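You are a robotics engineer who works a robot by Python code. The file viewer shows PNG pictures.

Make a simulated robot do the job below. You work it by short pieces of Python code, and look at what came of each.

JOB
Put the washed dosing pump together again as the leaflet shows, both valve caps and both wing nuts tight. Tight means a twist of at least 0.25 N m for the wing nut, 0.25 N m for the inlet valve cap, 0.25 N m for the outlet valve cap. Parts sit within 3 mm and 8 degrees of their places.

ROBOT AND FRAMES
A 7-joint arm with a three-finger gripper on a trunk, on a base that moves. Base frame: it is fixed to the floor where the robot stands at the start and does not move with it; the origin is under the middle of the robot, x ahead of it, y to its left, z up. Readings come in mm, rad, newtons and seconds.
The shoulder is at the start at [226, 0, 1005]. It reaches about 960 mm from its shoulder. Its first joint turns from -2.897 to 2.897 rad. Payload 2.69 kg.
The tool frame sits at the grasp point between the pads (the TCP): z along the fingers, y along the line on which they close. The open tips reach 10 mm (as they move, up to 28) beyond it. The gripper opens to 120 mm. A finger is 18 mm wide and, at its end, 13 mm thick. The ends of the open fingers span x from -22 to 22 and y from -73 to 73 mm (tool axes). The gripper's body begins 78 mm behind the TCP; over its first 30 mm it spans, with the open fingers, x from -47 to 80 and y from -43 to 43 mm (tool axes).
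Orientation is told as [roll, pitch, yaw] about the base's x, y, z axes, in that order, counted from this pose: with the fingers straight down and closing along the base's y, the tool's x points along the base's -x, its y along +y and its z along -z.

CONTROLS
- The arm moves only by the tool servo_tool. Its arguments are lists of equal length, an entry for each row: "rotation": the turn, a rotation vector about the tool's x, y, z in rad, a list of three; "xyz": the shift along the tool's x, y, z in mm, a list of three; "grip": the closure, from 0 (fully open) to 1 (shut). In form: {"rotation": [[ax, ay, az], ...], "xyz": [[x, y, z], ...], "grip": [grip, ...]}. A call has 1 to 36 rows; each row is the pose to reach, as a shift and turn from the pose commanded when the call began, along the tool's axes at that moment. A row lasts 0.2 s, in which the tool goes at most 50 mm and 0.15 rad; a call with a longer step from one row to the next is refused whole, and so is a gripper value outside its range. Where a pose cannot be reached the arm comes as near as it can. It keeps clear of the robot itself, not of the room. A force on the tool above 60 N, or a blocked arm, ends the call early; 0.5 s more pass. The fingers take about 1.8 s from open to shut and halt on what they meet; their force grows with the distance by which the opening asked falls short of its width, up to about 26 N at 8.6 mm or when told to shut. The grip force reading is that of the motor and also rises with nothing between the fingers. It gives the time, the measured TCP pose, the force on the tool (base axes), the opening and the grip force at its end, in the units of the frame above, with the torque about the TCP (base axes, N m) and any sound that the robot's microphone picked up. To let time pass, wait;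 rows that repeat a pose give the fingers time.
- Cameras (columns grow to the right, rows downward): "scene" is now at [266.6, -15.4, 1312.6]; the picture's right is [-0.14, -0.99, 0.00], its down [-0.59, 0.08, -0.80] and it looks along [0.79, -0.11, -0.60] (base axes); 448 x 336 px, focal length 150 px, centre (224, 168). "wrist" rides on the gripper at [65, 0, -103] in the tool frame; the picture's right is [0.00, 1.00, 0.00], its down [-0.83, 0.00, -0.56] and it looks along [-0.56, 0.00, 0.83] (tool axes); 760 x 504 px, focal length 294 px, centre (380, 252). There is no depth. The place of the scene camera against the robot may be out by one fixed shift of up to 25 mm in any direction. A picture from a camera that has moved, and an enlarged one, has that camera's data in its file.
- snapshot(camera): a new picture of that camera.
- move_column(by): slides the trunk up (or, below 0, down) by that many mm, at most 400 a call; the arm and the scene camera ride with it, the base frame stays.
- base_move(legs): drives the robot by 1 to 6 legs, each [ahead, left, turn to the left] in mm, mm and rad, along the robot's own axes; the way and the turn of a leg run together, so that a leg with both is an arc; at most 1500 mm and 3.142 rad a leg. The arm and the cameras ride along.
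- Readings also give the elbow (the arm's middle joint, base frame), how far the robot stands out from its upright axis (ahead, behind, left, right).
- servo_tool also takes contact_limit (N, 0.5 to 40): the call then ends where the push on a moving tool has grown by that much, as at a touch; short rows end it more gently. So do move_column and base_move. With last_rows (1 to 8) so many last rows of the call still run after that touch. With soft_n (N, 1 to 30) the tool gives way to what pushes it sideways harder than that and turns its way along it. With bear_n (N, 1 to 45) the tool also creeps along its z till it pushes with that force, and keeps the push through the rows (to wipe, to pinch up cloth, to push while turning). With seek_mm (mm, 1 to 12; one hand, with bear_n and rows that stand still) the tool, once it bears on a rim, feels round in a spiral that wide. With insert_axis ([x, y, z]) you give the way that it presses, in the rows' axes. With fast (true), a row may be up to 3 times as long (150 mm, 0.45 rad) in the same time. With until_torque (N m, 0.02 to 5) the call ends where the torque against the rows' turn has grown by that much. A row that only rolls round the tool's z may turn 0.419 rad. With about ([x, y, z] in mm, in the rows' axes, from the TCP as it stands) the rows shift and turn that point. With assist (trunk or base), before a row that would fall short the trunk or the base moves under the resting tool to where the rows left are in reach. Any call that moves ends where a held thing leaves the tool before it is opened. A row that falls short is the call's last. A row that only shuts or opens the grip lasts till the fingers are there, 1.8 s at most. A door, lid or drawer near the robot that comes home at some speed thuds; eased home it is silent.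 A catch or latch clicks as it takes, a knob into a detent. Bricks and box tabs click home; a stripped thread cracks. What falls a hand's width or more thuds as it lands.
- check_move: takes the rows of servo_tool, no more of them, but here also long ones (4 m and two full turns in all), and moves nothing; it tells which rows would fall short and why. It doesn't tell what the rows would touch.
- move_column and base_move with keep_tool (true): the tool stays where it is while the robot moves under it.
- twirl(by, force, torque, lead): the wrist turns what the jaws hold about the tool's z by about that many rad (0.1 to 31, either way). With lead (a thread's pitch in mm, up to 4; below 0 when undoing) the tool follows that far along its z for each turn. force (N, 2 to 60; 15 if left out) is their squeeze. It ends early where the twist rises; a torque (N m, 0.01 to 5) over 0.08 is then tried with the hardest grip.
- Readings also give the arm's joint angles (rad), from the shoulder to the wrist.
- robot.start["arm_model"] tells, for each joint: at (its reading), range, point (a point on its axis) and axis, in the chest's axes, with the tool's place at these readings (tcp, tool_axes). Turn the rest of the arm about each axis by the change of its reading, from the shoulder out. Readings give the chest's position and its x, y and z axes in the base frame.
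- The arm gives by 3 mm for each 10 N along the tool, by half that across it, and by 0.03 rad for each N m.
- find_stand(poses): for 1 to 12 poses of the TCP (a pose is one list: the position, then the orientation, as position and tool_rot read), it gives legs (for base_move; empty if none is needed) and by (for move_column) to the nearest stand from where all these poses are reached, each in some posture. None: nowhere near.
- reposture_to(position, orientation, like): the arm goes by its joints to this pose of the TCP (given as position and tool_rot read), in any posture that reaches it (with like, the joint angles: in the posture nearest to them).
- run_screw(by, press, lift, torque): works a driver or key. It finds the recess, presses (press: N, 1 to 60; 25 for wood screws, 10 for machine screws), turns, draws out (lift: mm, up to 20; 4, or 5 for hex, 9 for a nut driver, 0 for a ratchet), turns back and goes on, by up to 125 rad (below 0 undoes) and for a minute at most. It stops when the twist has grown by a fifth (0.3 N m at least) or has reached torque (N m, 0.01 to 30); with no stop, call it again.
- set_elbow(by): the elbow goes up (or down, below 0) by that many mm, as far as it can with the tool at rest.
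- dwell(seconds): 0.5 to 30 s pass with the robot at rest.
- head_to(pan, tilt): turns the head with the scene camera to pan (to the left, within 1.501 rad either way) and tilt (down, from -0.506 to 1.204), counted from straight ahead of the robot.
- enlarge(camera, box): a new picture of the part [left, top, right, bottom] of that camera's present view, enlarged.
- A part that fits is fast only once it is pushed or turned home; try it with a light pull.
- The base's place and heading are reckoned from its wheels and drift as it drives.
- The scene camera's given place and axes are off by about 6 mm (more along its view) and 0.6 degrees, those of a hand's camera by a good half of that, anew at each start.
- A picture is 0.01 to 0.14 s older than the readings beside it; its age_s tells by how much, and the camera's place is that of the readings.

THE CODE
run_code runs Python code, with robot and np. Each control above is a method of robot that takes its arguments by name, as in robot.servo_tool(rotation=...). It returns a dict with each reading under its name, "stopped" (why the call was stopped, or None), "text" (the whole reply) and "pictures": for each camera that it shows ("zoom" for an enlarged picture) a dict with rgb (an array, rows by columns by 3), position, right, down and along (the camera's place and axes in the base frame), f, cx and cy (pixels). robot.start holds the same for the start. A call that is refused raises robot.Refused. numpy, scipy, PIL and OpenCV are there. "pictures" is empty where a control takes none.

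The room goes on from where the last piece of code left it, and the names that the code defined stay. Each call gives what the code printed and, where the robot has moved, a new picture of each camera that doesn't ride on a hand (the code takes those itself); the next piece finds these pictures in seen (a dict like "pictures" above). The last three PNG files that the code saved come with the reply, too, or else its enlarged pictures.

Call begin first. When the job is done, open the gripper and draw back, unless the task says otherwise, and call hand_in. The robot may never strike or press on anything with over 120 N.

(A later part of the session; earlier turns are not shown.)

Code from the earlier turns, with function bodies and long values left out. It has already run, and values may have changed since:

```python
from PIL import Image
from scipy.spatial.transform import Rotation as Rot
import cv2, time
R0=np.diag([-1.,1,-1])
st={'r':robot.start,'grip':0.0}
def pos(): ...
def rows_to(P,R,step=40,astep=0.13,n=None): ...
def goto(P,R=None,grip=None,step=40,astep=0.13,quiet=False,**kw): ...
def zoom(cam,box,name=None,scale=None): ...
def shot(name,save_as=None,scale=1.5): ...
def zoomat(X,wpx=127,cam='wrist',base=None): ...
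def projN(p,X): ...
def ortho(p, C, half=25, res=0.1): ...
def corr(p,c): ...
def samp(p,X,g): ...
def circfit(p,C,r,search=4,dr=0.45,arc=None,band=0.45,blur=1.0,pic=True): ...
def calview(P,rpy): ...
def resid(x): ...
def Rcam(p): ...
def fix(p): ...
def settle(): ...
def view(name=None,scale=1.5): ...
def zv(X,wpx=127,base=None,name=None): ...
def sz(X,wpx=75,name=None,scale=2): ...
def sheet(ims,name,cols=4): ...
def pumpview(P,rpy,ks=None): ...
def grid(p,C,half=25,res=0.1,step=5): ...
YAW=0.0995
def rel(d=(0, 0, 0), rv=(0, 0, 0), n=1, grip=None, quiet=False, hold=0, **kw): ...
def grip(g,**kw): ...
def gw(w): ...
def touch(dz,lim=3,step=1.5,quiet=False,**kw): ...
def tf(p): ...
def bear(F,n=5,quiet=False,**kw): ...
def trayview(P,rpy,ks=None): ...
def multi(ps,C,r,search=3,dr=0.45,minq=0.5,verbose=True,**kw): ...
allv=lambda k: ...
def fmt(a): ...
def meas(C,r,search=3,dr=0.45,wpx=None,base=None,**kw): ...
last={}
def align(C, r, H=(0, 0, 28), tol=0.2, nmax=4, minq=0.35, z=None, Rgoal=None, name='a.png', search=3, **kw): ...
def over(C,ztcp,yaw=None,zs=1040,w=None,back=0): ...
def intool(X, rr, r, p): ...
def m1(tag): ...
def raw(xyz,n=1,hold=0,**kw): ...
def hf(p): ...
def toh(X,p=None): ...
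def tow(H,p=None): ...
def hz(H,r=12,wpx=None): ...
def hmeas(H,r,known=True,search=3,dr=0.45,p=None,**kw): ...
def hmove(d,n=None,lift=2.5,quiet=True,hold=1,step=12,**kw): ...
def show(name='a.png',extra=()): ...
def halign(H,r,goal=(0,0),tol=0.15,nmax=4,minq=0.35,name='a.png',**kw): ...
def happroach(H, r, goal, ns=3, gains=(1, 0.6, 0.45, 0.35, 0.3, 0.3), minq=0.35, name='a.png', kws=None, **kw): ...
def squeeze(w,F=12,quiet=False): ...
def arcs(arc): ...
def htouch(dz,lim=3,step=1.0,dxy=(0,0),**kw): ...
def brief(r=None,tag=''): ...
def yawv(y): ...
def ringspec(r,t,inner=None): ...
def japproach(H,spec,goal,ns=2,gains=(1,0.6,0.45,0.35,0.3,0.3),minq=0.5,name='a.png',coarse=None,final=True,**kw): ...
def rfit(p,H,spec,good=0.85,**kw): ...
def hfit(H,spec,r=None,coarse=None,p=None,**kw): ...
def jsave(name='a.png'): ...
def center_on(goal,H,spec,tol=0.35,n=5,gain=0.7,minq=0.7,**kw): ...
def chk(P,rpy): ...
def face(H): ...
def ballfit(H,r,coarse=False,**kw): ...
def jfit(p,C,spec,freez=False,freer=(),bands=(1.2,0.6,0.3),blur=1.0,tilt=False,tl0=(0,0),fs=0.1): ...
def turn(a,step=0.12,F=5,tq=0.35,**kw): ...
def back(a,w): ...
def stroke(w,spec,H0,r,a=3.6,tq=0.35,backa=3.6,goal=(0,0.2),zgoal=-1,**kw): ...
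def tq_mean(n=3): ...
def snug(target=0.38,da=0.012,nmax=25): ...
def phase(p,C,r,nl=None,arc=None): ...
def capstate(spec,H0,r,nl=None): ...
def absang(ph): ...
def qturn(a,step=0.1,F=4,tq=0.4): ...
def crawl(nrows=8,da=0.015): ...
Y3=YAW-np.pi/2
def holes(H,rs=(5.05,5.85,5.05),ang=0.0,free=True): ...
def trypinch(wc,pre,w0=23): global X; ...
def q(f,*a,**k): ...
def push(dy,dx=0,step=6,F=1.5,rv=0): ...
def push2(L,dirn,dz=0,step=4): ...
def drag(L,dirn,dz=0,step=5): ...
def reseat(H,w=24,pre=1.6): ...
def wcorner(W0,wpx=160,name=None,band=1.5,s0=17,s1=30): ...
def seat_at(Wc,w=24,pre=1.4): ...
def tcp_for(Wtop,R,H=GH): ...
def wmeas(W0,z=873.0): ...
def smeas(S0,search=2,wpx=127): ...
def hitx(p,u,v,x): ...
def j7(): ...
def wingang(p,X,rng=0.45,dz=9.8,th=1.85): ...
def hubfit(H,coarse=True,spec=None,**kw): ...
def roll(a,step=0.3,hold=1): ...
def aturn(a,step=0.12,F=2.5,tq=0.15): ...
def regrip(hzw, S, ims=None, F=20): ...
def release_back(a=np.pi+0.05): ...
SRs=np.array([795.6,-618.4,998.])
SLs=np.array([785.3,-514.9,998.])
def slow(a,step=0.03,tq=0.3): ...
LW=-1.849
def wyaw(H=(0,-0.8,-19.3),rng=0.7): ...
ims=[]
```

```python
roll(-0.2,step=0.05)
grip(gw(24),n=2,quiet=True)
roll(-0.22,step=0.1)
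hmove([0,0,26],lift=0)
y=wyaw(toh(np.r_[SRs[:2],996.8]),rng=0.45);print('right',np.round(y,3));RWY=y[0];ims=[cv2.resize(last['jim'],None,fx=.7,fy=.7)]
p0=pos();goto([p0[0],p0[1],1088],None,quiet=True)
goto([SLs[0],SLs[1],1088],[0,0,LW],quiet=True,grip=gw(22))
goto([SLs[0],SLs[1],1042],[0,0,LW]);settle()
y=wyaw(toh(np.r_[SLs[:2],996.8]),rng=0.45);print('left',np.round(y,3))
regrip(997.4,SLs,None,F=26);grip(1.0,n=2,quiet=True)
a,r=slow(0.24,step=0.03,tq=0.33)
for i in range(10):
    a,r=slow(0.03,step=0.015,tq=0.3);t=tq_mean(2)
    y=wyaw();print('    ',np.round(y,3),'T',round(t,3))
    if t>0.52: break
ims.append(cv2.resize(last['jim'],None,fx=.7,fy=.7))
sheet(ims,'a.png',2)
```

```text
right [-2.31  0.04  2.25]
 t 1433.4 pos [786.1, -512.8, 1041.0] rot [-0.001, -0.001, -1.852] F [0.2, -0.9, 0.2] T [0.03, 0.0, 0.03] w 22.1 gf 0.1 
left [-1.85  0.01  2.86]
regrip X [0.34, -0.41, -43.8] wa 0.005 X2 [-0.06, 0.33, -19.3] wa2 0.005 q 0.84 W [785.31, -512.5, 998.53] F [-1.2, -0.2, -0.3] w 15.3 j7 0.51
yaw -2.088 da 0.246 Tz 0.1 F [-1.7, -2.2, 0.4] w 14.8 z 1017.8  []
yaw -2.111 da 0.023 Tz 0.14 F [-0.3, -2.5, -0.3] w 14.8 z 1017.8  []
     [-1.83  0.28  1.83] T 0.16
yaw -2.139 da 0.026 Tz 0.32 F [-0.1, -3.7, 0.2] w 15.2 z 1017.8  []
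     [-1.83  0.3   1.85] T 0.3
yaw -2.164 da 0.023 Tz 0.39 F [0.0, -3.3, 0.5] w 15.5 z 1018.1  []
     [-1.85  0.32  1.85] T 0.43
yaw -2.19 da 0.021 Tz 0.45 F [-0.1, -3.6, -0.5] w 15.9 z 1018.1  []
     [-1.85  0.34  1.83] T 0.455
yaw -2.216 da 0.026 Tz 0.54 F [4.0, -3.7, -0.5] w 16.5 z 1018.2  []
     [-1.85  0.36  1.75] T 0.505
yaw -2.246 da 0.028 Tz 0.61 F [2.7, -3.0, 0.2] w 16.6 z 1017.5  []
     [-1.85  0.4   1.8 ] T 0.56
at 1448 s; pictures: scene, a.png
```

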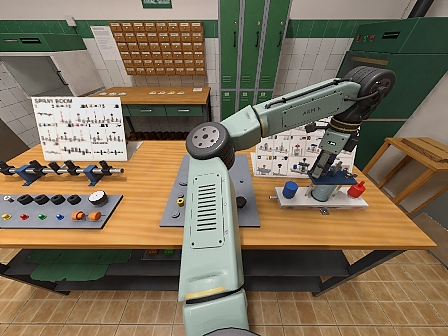

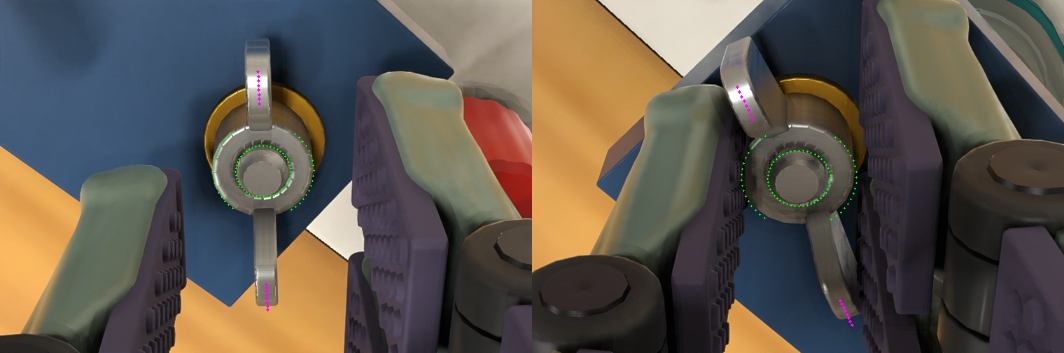

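```python
roll(-0.18,step=0.05)
grip(gw(24),n=2,quiet=True)
roll(-0.2,step=0.1)
hmove([0,0,26],lift=0)
y=wyaw(toh(np.r_[SLs[:2],996.8]),rng=0.45);print('left',np.round(y,3))
p0=pos();goto([p0[0],p0[1],1088],None,quiet=True)
goto([730,-400,1070],[0,0,-0.8],quiet=True,grip=gw(40))
YB=np.array([708,-57,892.5])
goto([720,-200,1010],[0,0,YAW],quiet=True)
goto([YB[0],YB[1],960],[0,0,YAW]);settle()
s=robot.snapshot(camera='scene')['pictures']['scene']
z=zoom('scene',[252,148,327,180]);Image.fromarray(z['rgb']).save('a.png');print(z['rgb'].shape)
z=zoom('scene',[252,150,292,180]);Image.fromarray(z['rgb']).save('b.png')
X=hfit(toh(YB),[(11,0,None),(5.5,0,None)],coarse=(11,0),freer=(0,1));print(last['W'])
Image.fromarray(last['jim']).save('c.png')
```

```text
left [-1.85  0.04  2.76]
 t 1458.5 pos [708.4, -56.6, 959.9] rot [-0.001, 0.002, 0.104] F [0.7, 0.2, -0.3] T [-0.01, -0.05, -0.05] w 39.8 gf 0.0 
(336, 448, 3)
  fit [-2.18, -0.42, -67.5] tilt deg [0.0, 0.0] r [11.12, 5.54] q 0.8 [-0.01, 0.0]
[706.5  -57.97 893.28]
at 1459 s; pictures: scene, a.png, b.png, c.png
```

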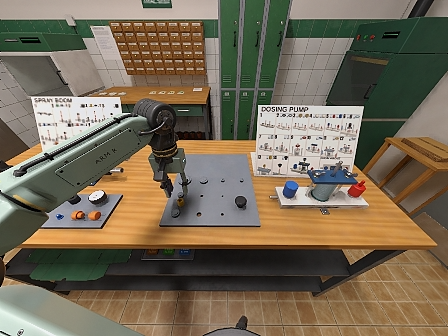

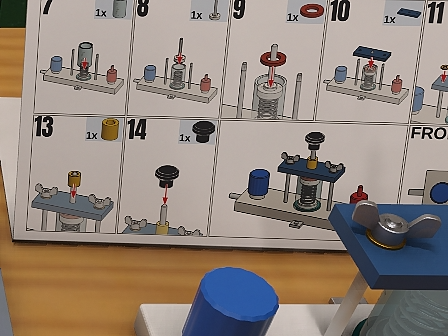

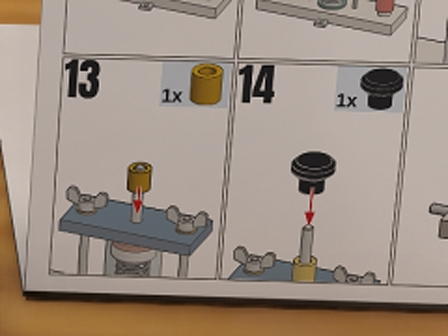

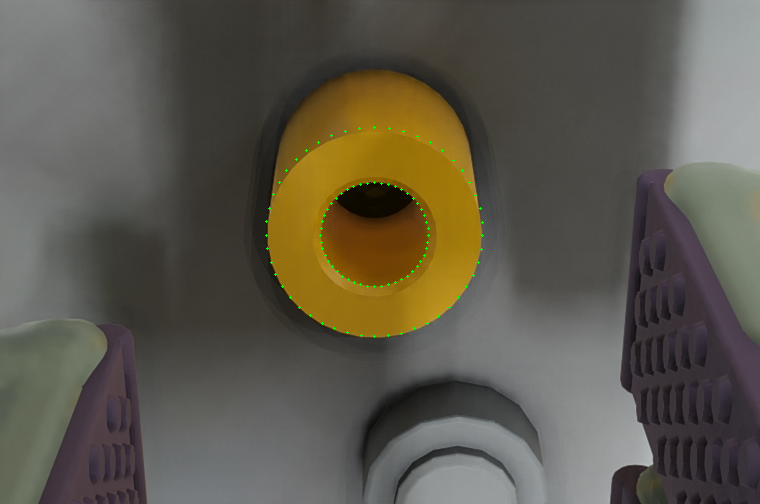

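```python
yspec=[(11.05,0,[-110,110]),(6.35,0,None),(5.5,-0.9,None)]
X=hfit(X+[0.2,0,0],yspec,freer=(0,1,2));a=last['jim'].copy()
yspec=[(float(last['rs'][0]),0,[-110,110]),(float(last['rs'][1]),0,None),(float(last['rs'][2]),-0.9,None)]
grip(gw(32),n=2,quiet=True)
X=japproach(X,yspec,[0,0.4,-14.5],ns=2,freez=False,name=None,minq=0.4)
b=last['jim'].copy()
squeeze(21,12)
hmove([0,0,30])
yspec2=[(yspec[0][0],0,[-60,60]),yspec[1],yspec[2]]
X=hfit(X,yspec2,freez=True,tilt=True);c=last['jim'].copy()
X=hfit(X,yspec2,freez=True)
HY=X.copy()
Xb=hfit(X+[0,0,-22],[(11.05,0,[135,225])],p=last['p'],bands=(1.2,)) if False else None
sheet([a,b,c],'a.png',2)
s=sz(tow([0,0,-20]),40,'b.png')
```

```text
fit [-1.9, -0.41, -67.5] tilt deg [0.0, 0.0] r [10.98, 6.38, 5.56] q 0.98 [-0.0, -0.0, 0.0]
  fit [-1.91, -0.43, -67.5] tilt deg [0.0, 0.0] r [10.98, 6.38, 5.56] q 0.97 [0.0, 0.0, 0.0]
  fit [-0.22, 0.18, -41.0] tilt deg [0.0, 0.0] r [10.98, 6.38, 5.56] q 0.94 [-0.02, -0.0, -0.0]
  fit [-0.2, 0.82, -14.5] tilt deg [0.0, 0.0] r [10.98, 6.38, 5.56] q 0.94 [-0.03, -0.03, 0.0]
  world [706.69, -57.54, 893.93] tcp [706.7, -58.3, 908.6]
 t 1462.8 pos [706.8, -58.2, 908.6] rot [0.004, 0.001, 0.103] F [0.1, -0.3, -0.4] T [0.02, 0.0, 0.01] w 20.5 gf 8.0 
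    mean force: [0.25, -0.32, -0.1]
  fit [-0.11, 0.86, -14.81] tilt deg [-0.23, 0.25] r [10.98, 6.38, 5.56] q 0.93 [-0.02, -0.01, 0.03]
  fit [-0.05, 0.86, -14.93] tilt deg [0.0, 0.0] r [10.98, 6.38, 5.56] q 0.92 [-0.03, -0.0, 0.03]
at 1464 s; pictures: scene, a.png, b.png
```

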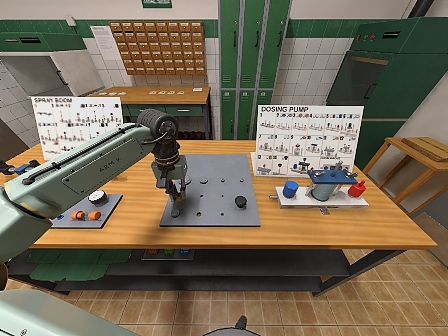

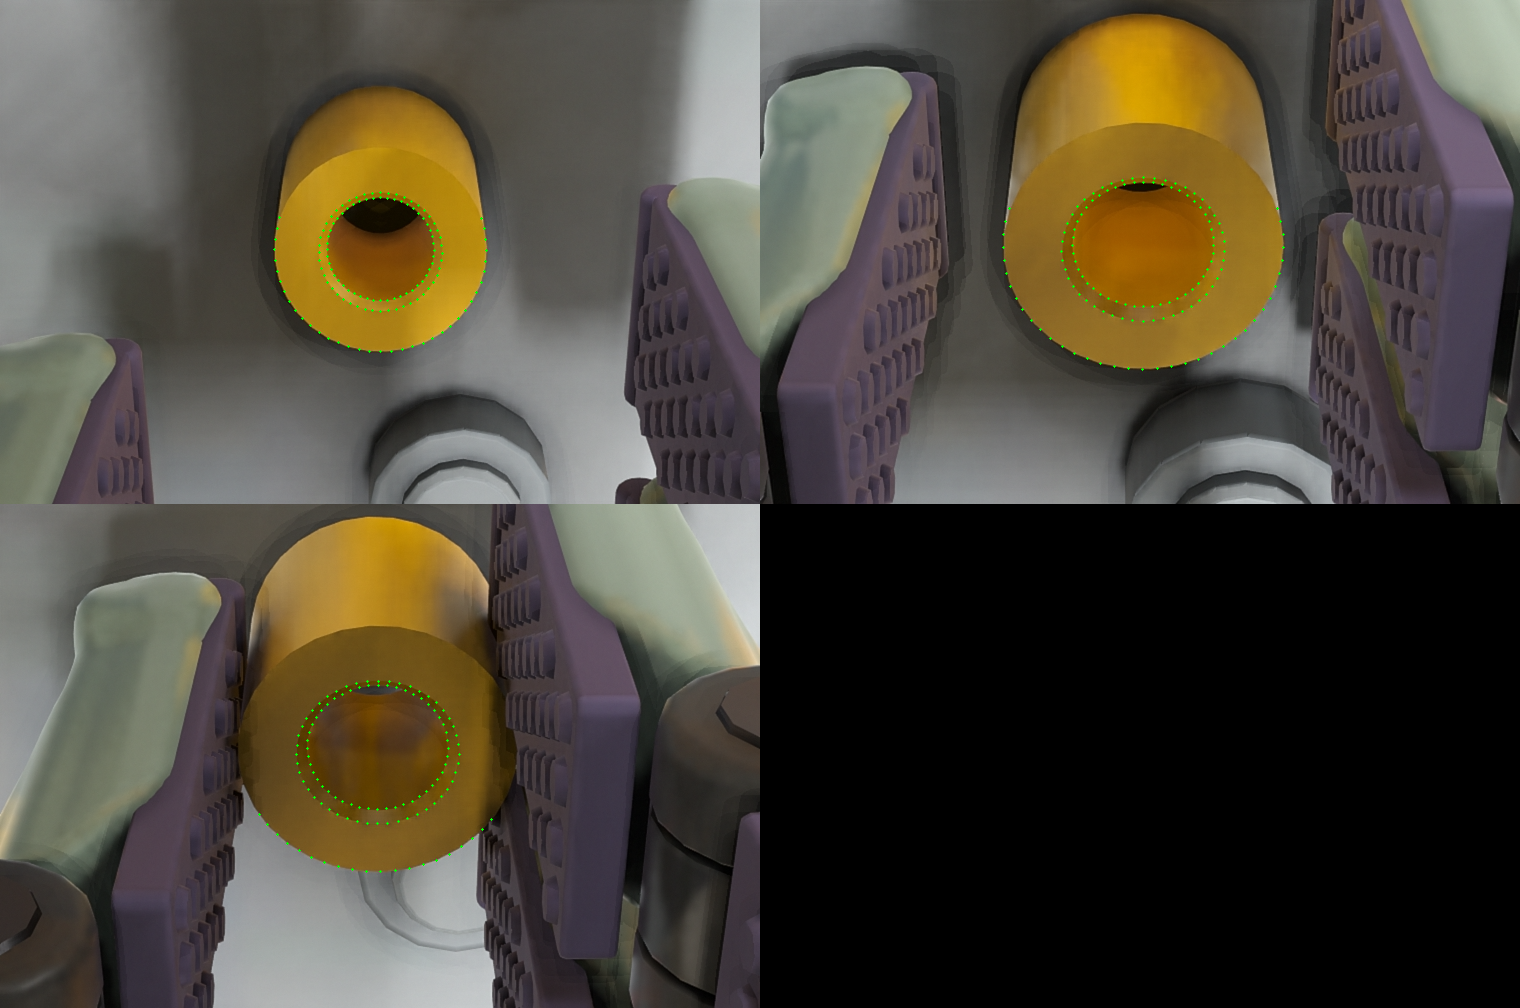

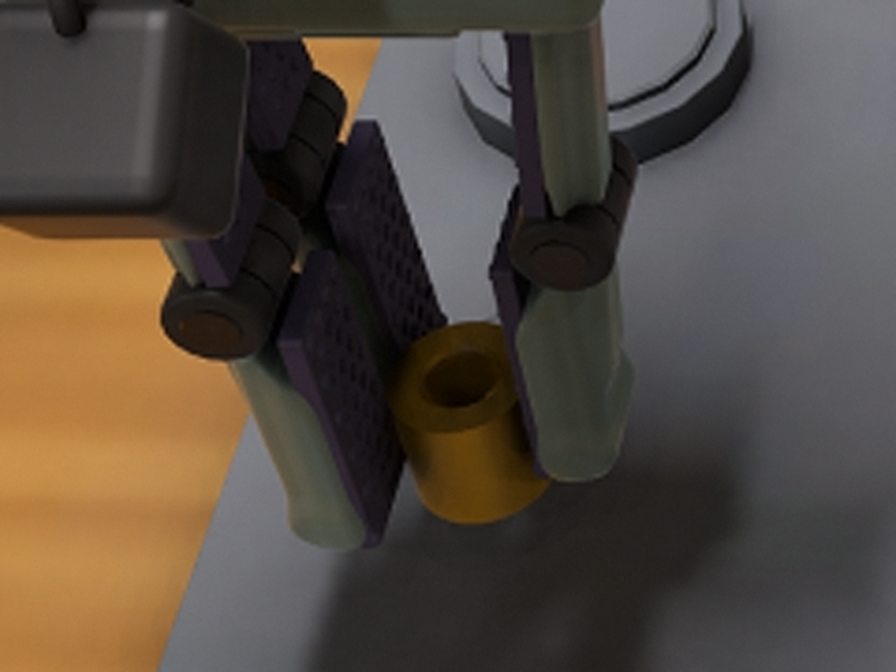

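```python
RODs=np.r_[((SLs+SRs)/2)[:2],1043.7];print(RODs)
P=RODs+yawv(Y3)[0]*14
chk([P[0],P[1],1098],[0,0,Y3])
goto([710,-150,1020],[0,0,-0.3],quiet=True)
goto([720,-420,1098],[0,0,Y3],quiet=True)
brief()
if pos()[2]>1093:
    goto([P[0],P[1],1098],[0,0,Y3],step=25);settle()
    rspec=[(3.78,0,None)]
    Xr=hfit(toh(RODs),rspec,coarse=(3.78,0),freer=(0,));print(last['W']);a=last['jim'].copy()
    X=hfit(HY,yspec2,freez=True)
    sheet([a,last['jim']],'a.png',2)
    s=sz(RODs,50,'b.png')
```

```text
[ 790.45 -566.65 1043.7 ]
every row is in reach
 t 1467.4 pos [720.7, -418.3, 1099.7] rot [-0.001, -0.005, -1.479] F [-0.2, 0.2, -0.1] T [-0.01, 0.0, -0.02] w 20.5 gf 7.1 
 t 1469.5 pos [791.9, -580.2, 1095.1] rot [-0.001, 0.004, -1.467] F [0.5, 0.7, -1.0] T [0.02, -0.02, -0.02] w 20.5 gf 7.1 
  fit [-12.95, 0.77, -51.39] tilt deg [0.0, 0.0] r [3.88] q 0.72 [-0.0]
[ 790.92 -566.88 1044.29]
  fit [0.05, 0.87, -15.1] tilt deg [0.0, 0.0] r [10.98, 6.38, 5.56] q 0.95 [-0.02, 0.0, 0.02]
at 1470 s; pictures: scene, a.png, b.png
```

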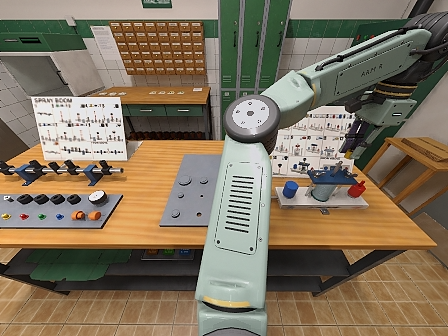

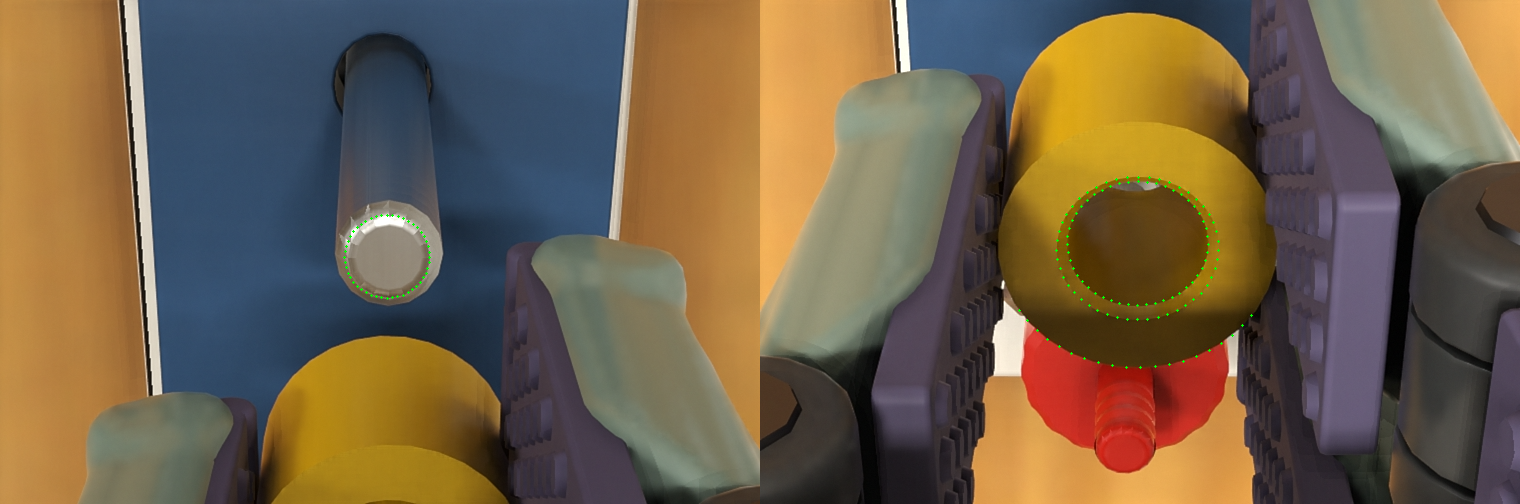

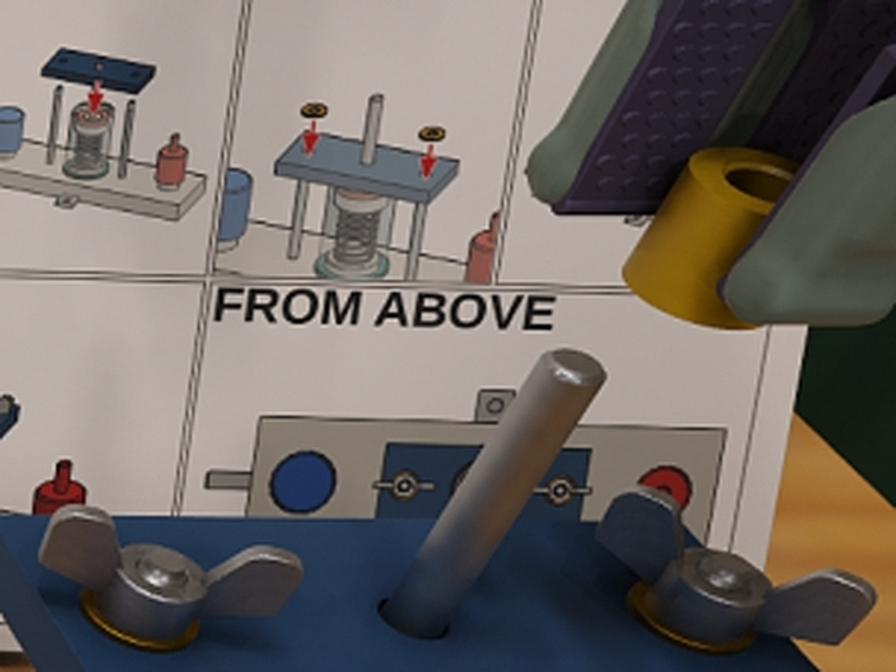

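```python
HY=np.array([0,0.87,-15.0])
Xr=hfit(Xr,[(3.85,0,None),(5.0,-1.2,[-100,100])],freer=(0,1));print(last['W'])
d=Xr-np.array([HY[0],HY[1],-40.])
hmove([d[0],d[1],d[2]+6],lift=0)
hmove([0,0,-6],lift=0,quiet=False)
a=hz([0,0,-30],14)['rgb']
r=htouch(22,2.0,step=1.0)
settle();brief()
sheet([a,hz([0,0,-20],14)['rgb']],'a.png',2)
s=sz(RODs,50,'b.png')
```

```text
fit [-12.99, 0.91, -51.39] tilt deg [0.0, 0.0] r [3.79, 5.01] q 0.81 [0.01, 0.0]
[ 791.05 -566.84 1044.29]
 t 1471.3 pos [790.9, -567.7, 1085.6] rot [-0.001, -0.001, -1.47] F [0.4, 0.0, 0.0] T [0.01, 0.02, 0.0] w 20.5 gf 7.3 
no touch t 1476.1 pos [791.3, -566.9, 1063.4] rot [-0.001, -0.001, -1.467] F [0.3, -0.1, -1.1] T [-0.01, 0.02, 0.0] w 20.5 gf 7.4 
 t 1476.6 pos [791.3, -566.9, 1063.4] rot [-0.001, -0.001, -1.467] F [-0.2, 0.1, -0.4] T [0.02, 0.02, 0.02] w 20.5 gf 7.5 
    mean force: [-0.35, 0.11, -0.16]
at 1477 s; pictures: scene, a.png, b.png
```

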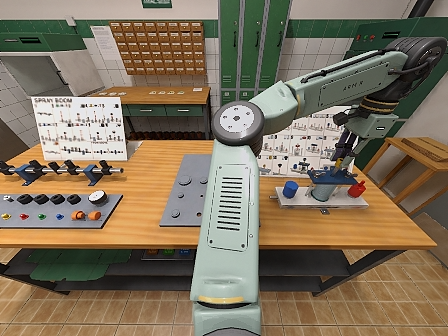

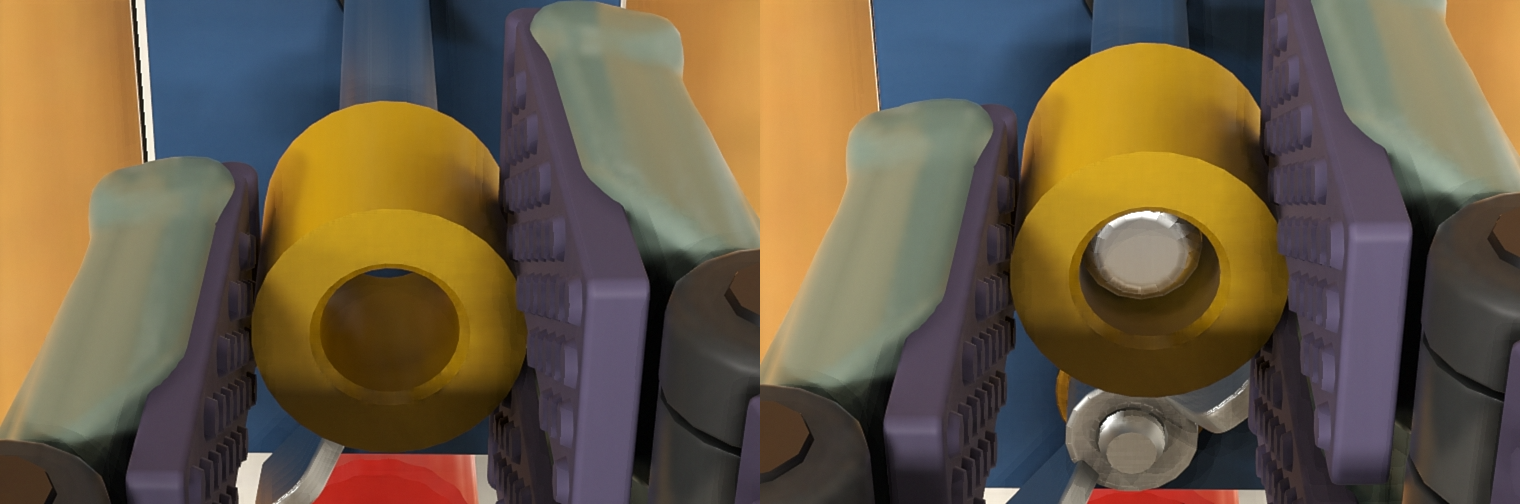

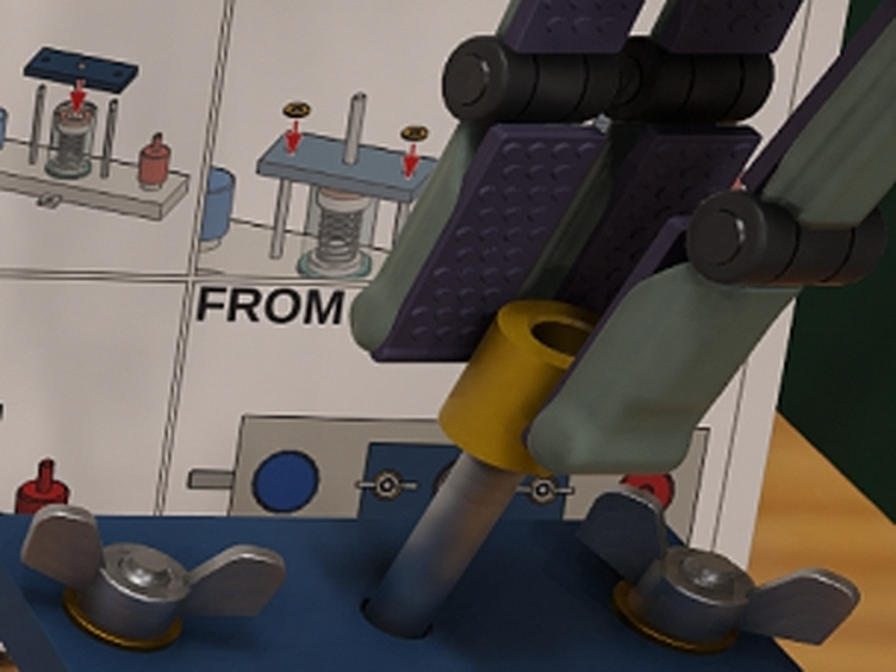

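```python
r=htouch(34,2.5,step=2.0)
if not r['stopped']:
    r=htouch(16,2.5,step=1.0)
settle();brief()
s=sz(RODs-[0,0,40],50,'b.png')
print('bush bottom z',tow(HY-[0,0,22]))
if abs(pos()[2]-1019.5)<3:
    grip(gw(32),n=2)
    hmove([0,0,75],lift=0,step=20,quiet=False)
    z=zv(np.r_[RODs[:2],1005],140,name='a.png')
    s=sz(RODs-[0,0,50],70,'c.png')
```

```text
no touch t 1480.3 pos [790.2, -566.7, 1029.6] rot [-0.001, -0.001, -1.467] F [-0.9, -0.8, 0.2] T [-0.01, 0.03, 0.01] w 20.5 gf 7.3 
 t 1483.3 pos [790.3, -567.8, 1019.7] rot [-0.001, -0.001, -1.467] F [0.4, 0.2, 0.0] T [0.02, 0.02, 0.02] w 20.5 gf 7.6 STOP:stopped in row 12: the force on the tool changed by as much as was asked
 t 1483.8 pos [790.4, -567.8, 1019.7] rot [-0.001, -0.001, -1.467] F [-0.7, -0.6, 0.4] T [0.02, 0.02, 0.03] w 20.5 gf 7.5 
    mean force: [0.27, 0.19, 0.16]
bush bottom z [ 791.23 -567.75  982.7 ]
 t 1484.6 pos [790.4, -567.8, 1019.7] rot [-0.001, -0.001, -1.467] F [-1.0, -0.1, 0.4] T [-0.01, 0.02, -0.01] w 32.2 gf 0.1 
    mean force: [-0.01, 0.14, -0.01]
 t 1485.8 pos [792.1, -566.8, 1094.9] rot [-0.001, -0.001, -1.467] F [-0.1, -0.3, -0.4] T [0.01, -0.02, 0.01] w 32.2 gf 0.1
at 1486 s; pictures: scene, b.png, a.png, c.png
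```

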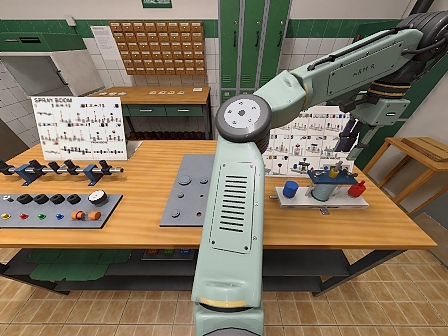

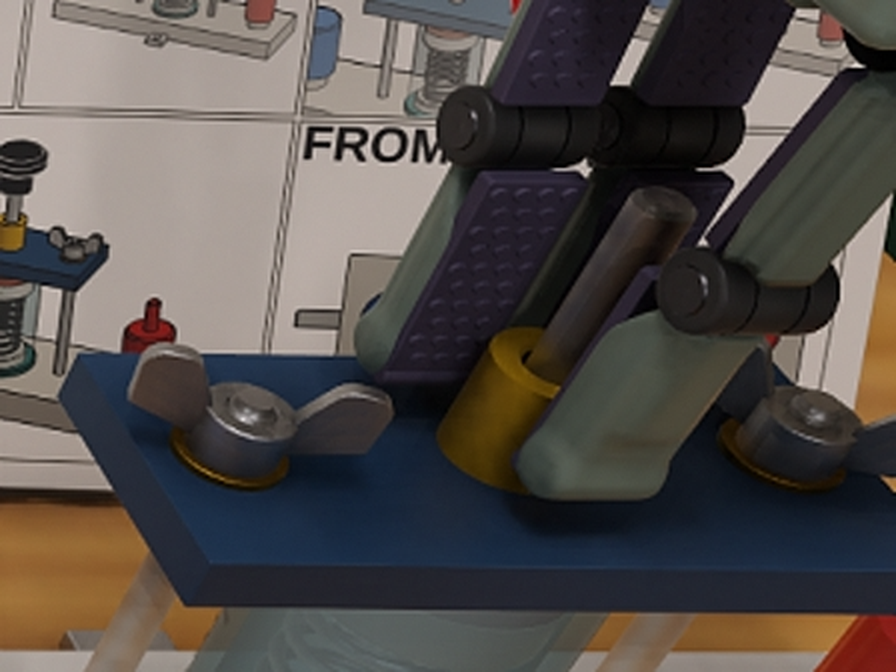

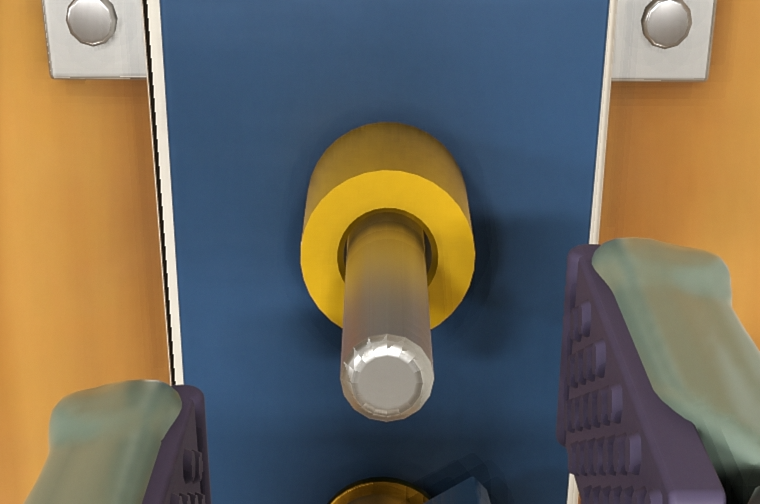

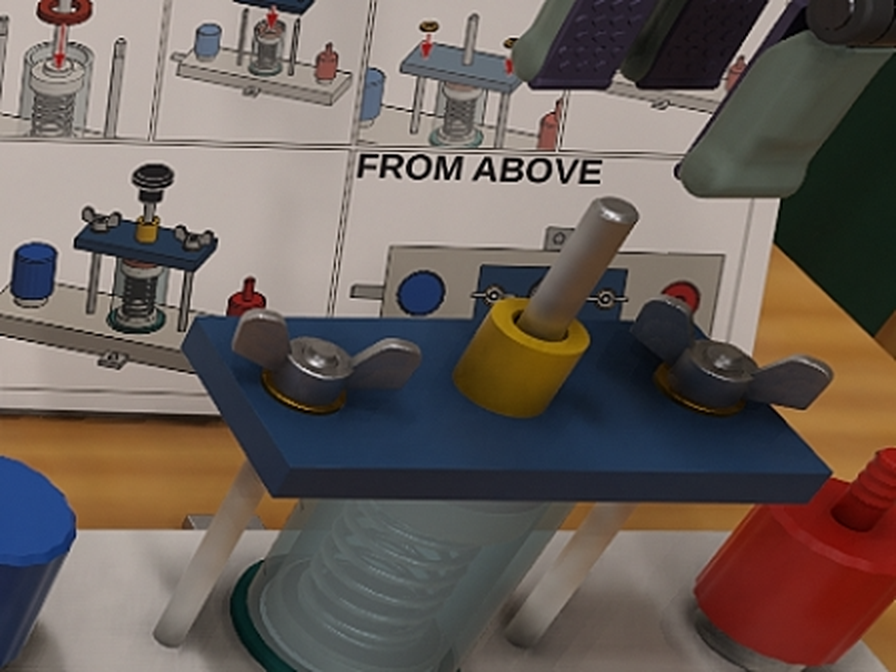

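```python
goto([730,-430,1090],[0,0,-0.7],quiet=True,grip=gw(60))
KN=np.array([722,-270.5,900.])
goto([KN[0],KN[1],1010],[0,0,YAW],quiet=True)
goto([KN[0],KN[1],955],[0,0,YAW]);settle()
z=zoom('scene',[292,162,319,182]);Image.fromarray(z['rgb']).resize((1120,840),Image.LANCZOS).save('a.png')
p=hz(toh(KN),24);Image.fromarray(p['rgb']).save('b.png');pk1=zv(KN,150)
s=sz(KN-[0,0,12],36,'c.png')
```

```text
t 1490.2 pos [720.6, -272.0, 953.8] rot [0.006, -0.004, 0.103] F [-0.5, 0.0, 0.3] T [-0.01, 0.01, 0.01] w 60.0 gf 0.0
at 1491 s; pictures: scene, a.png, b.png, c.png
```

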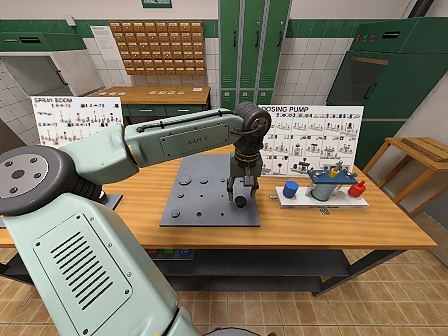

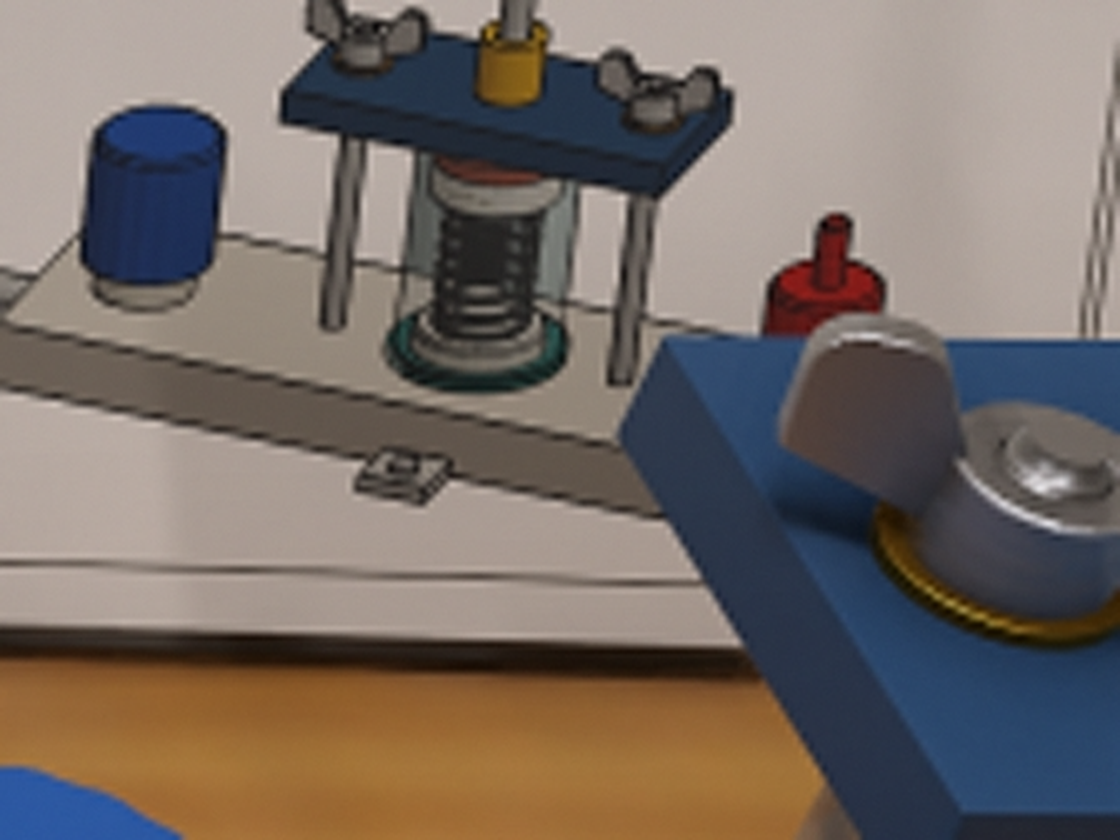

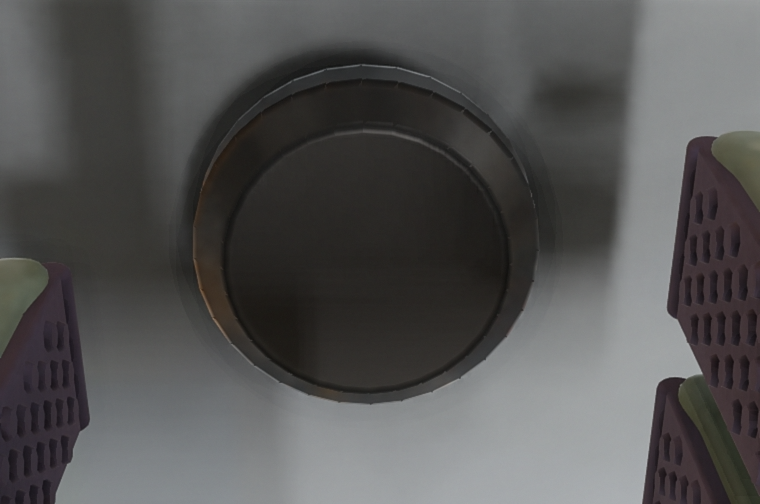

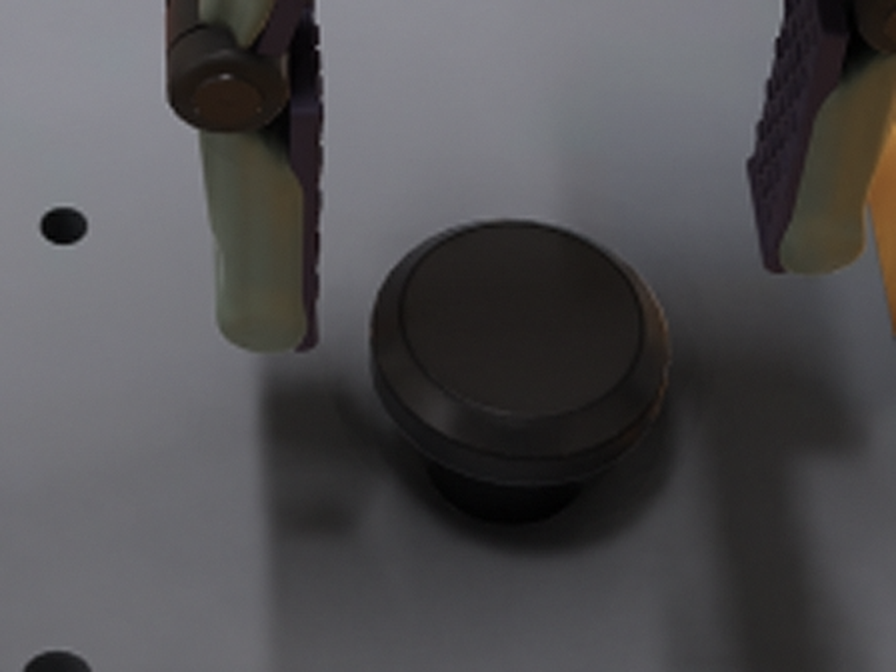

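```python
goto([KN[0],KN[1],955],[0,0,YAW-np.pi/2],astep=0.14);settle()
pk2=zv(KN,150)
for zt in (899,901,903):
    out=[]
    for pk in (pk1,pk2):
        A=circfit(pk,np.r_[KN[:2],zt],15.9,search=4,dr=0.8,pic=False);B=circfit(pk,np.r_[KN[:2],zt-4],20,search=4,dr=0.8,pic=False,arc=None)
        out+= [fmt(A[0][:2]),round(A[1],2),round(A[2],2),'|',fmt(B[0][:2]),round(B[1],2),round(B[2],2),'||']
    print(zt,*out)
s=robot.snapshot(camera='scene')['pictures']['scene']
z=zoom('scene',[288,156,324,183]);Image.fromarray(z['rgb']).resize((1120,840),Image.LANCZOS).save('a.png');LEAF=z
Image.fromarray(pk2['rgb']).save('b.png')
```

```text
t 1493.6 pos [722.7, -271.0, 955.6] rot [-0.004, -0.001, -1.474] F [0.3, -0.3, -0.5] T [0.05, -0.02, 0.02] w 60.0 gf 0.0 
899 [724.58, -271.45] 16.84 0.7 | [723.76, -271.92] 20.7 0.39 || [723.48, -273.7] 16.99 0.86 | [723.67, -272.71] 20.65 0.45 ||
901 [723.71, -271.58] 16.66 0.7 | [723.69, -271.65] 21.14 0.54 || [723.57, -273.17] 17.04 0.53 | [723.4, -272.85] 21.26 0.72 ||
903 [723.3, -271.7] 16.84 0.55 | [722.79, -271.77] 20.92 0.82 || [723.47, -272.28] 16.86 0.58 | [723.31, -272.0] 21.01 0.73 ||
at 1494 s; pictures: scene, a.png, b.png
```

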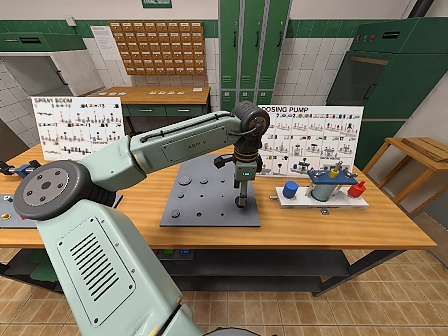

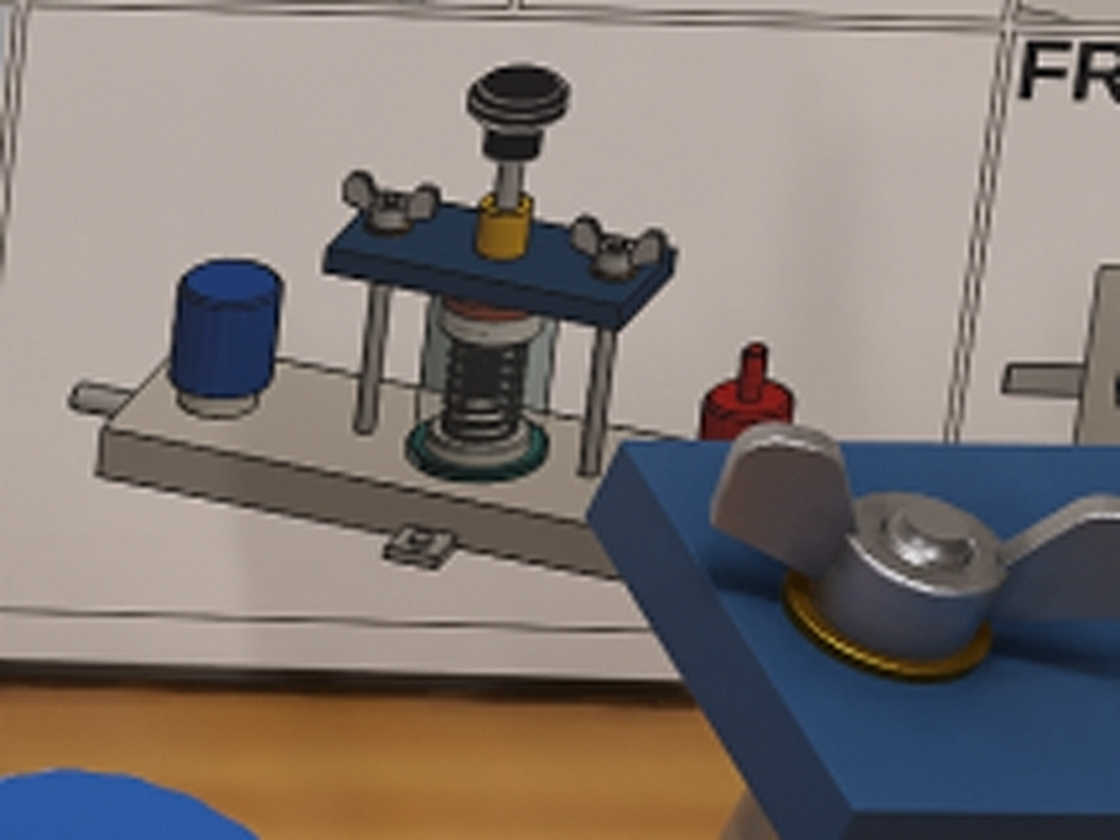

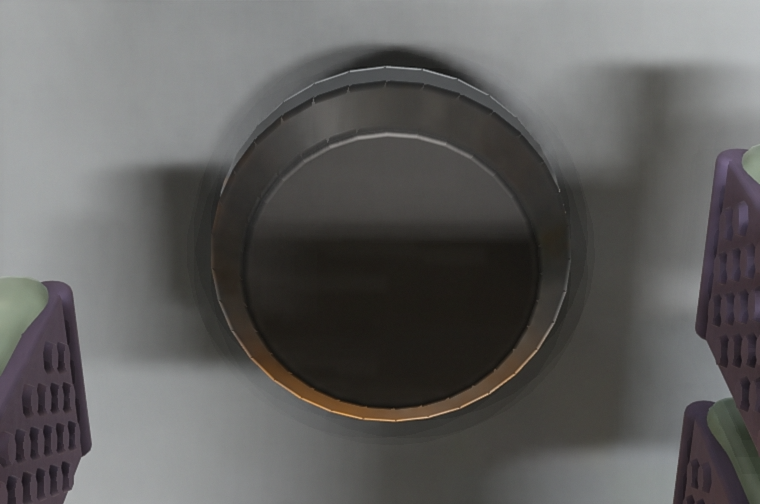

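```python
KN=np.array([723.1,-271.9,903.3])
chk([RODs[0],RODs[1]-20,1105],[0,0,Y3])
kspec=[(16.8,0,None),(21.0,-4,None)]
X=hfit(toh(KN),kspec,freer=(0,1),fs=0.2);a=last['jim'].copy();print(last['W'])
kspec=[(float(last['rs'][0]),0,None),(float(last['rs'][1]),-4,None)]
grip(gw(54),n=2,quiet=True)
X=japproach(X,kspec,[0,0.5,-11],ns=2,freez=False,name=None,minq=0.3,fs=0.2)
b=last['jim'].copy()
squeeze(41.5,14)
hmove([0,0,30])
kspec2=[kspec[0],(kspec[1][0],-4,[-60,60,120,240])]
X=hfit(X,kspec2,freez=True,tilt=True,fs=0.2);c=last['jim'].copy()
HK=hfit(X,kspec2,freez=True,fs=0.2)
sheet([a,b,c],'a.png',2)
s=sz(tow([0,0,-20]),40,'b.png')
```

```text
every row is in reach
  fit [1.39, 0.65, -52.4] tilt deg [0.0, 0.0] r [16.85, 20.96] q 0.85 [0.05, -0.01]
[ 723.45 -272.    903.29]
  fit [1.44, 0.51, -52.4] tilt deg [0.0, 0.0] r [16.85, 20.96] q 0.83 [0.07, -0.02]
  fit [0.25, 0.43, -31.7] tilt deg [0.0, 0.0] r [16.85, 20.96] q 0.79 [0.08, -0.02]
  fit [-0.15, 0.08, -11.0] tilt deg [0.0, 0.0] r [16.85, 20.96] q 0.83 [-0.0, -0.07]
  world [723.74, -271.1, 903.75] tcp [723.8, -270.6, 915.1]
 t 1497.4 pos [723.7, -270.6, 915.1] rot [-0.004, -0.001, -1.472] F [-0.5, 0.5, 1.0] T [-0.01, 0.02, 0.01] w 40.7 gf 8.6 
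    mean force: [-0.09, 0.04, -0.28]
  fit [-0.64, 0.3, -9.82] tilt deg [0.72, 1.92] r [16.85, 20.96] q 0.83 [-0.01, 0.0]
  fit [0.08, 0.34, -11.4] tilt deg [0.0, 0.0] r [16.85, 20.96] q 0.79 [-0.03, -0.01]
at 1498 s; pictures: scene, a.png, b.png
```

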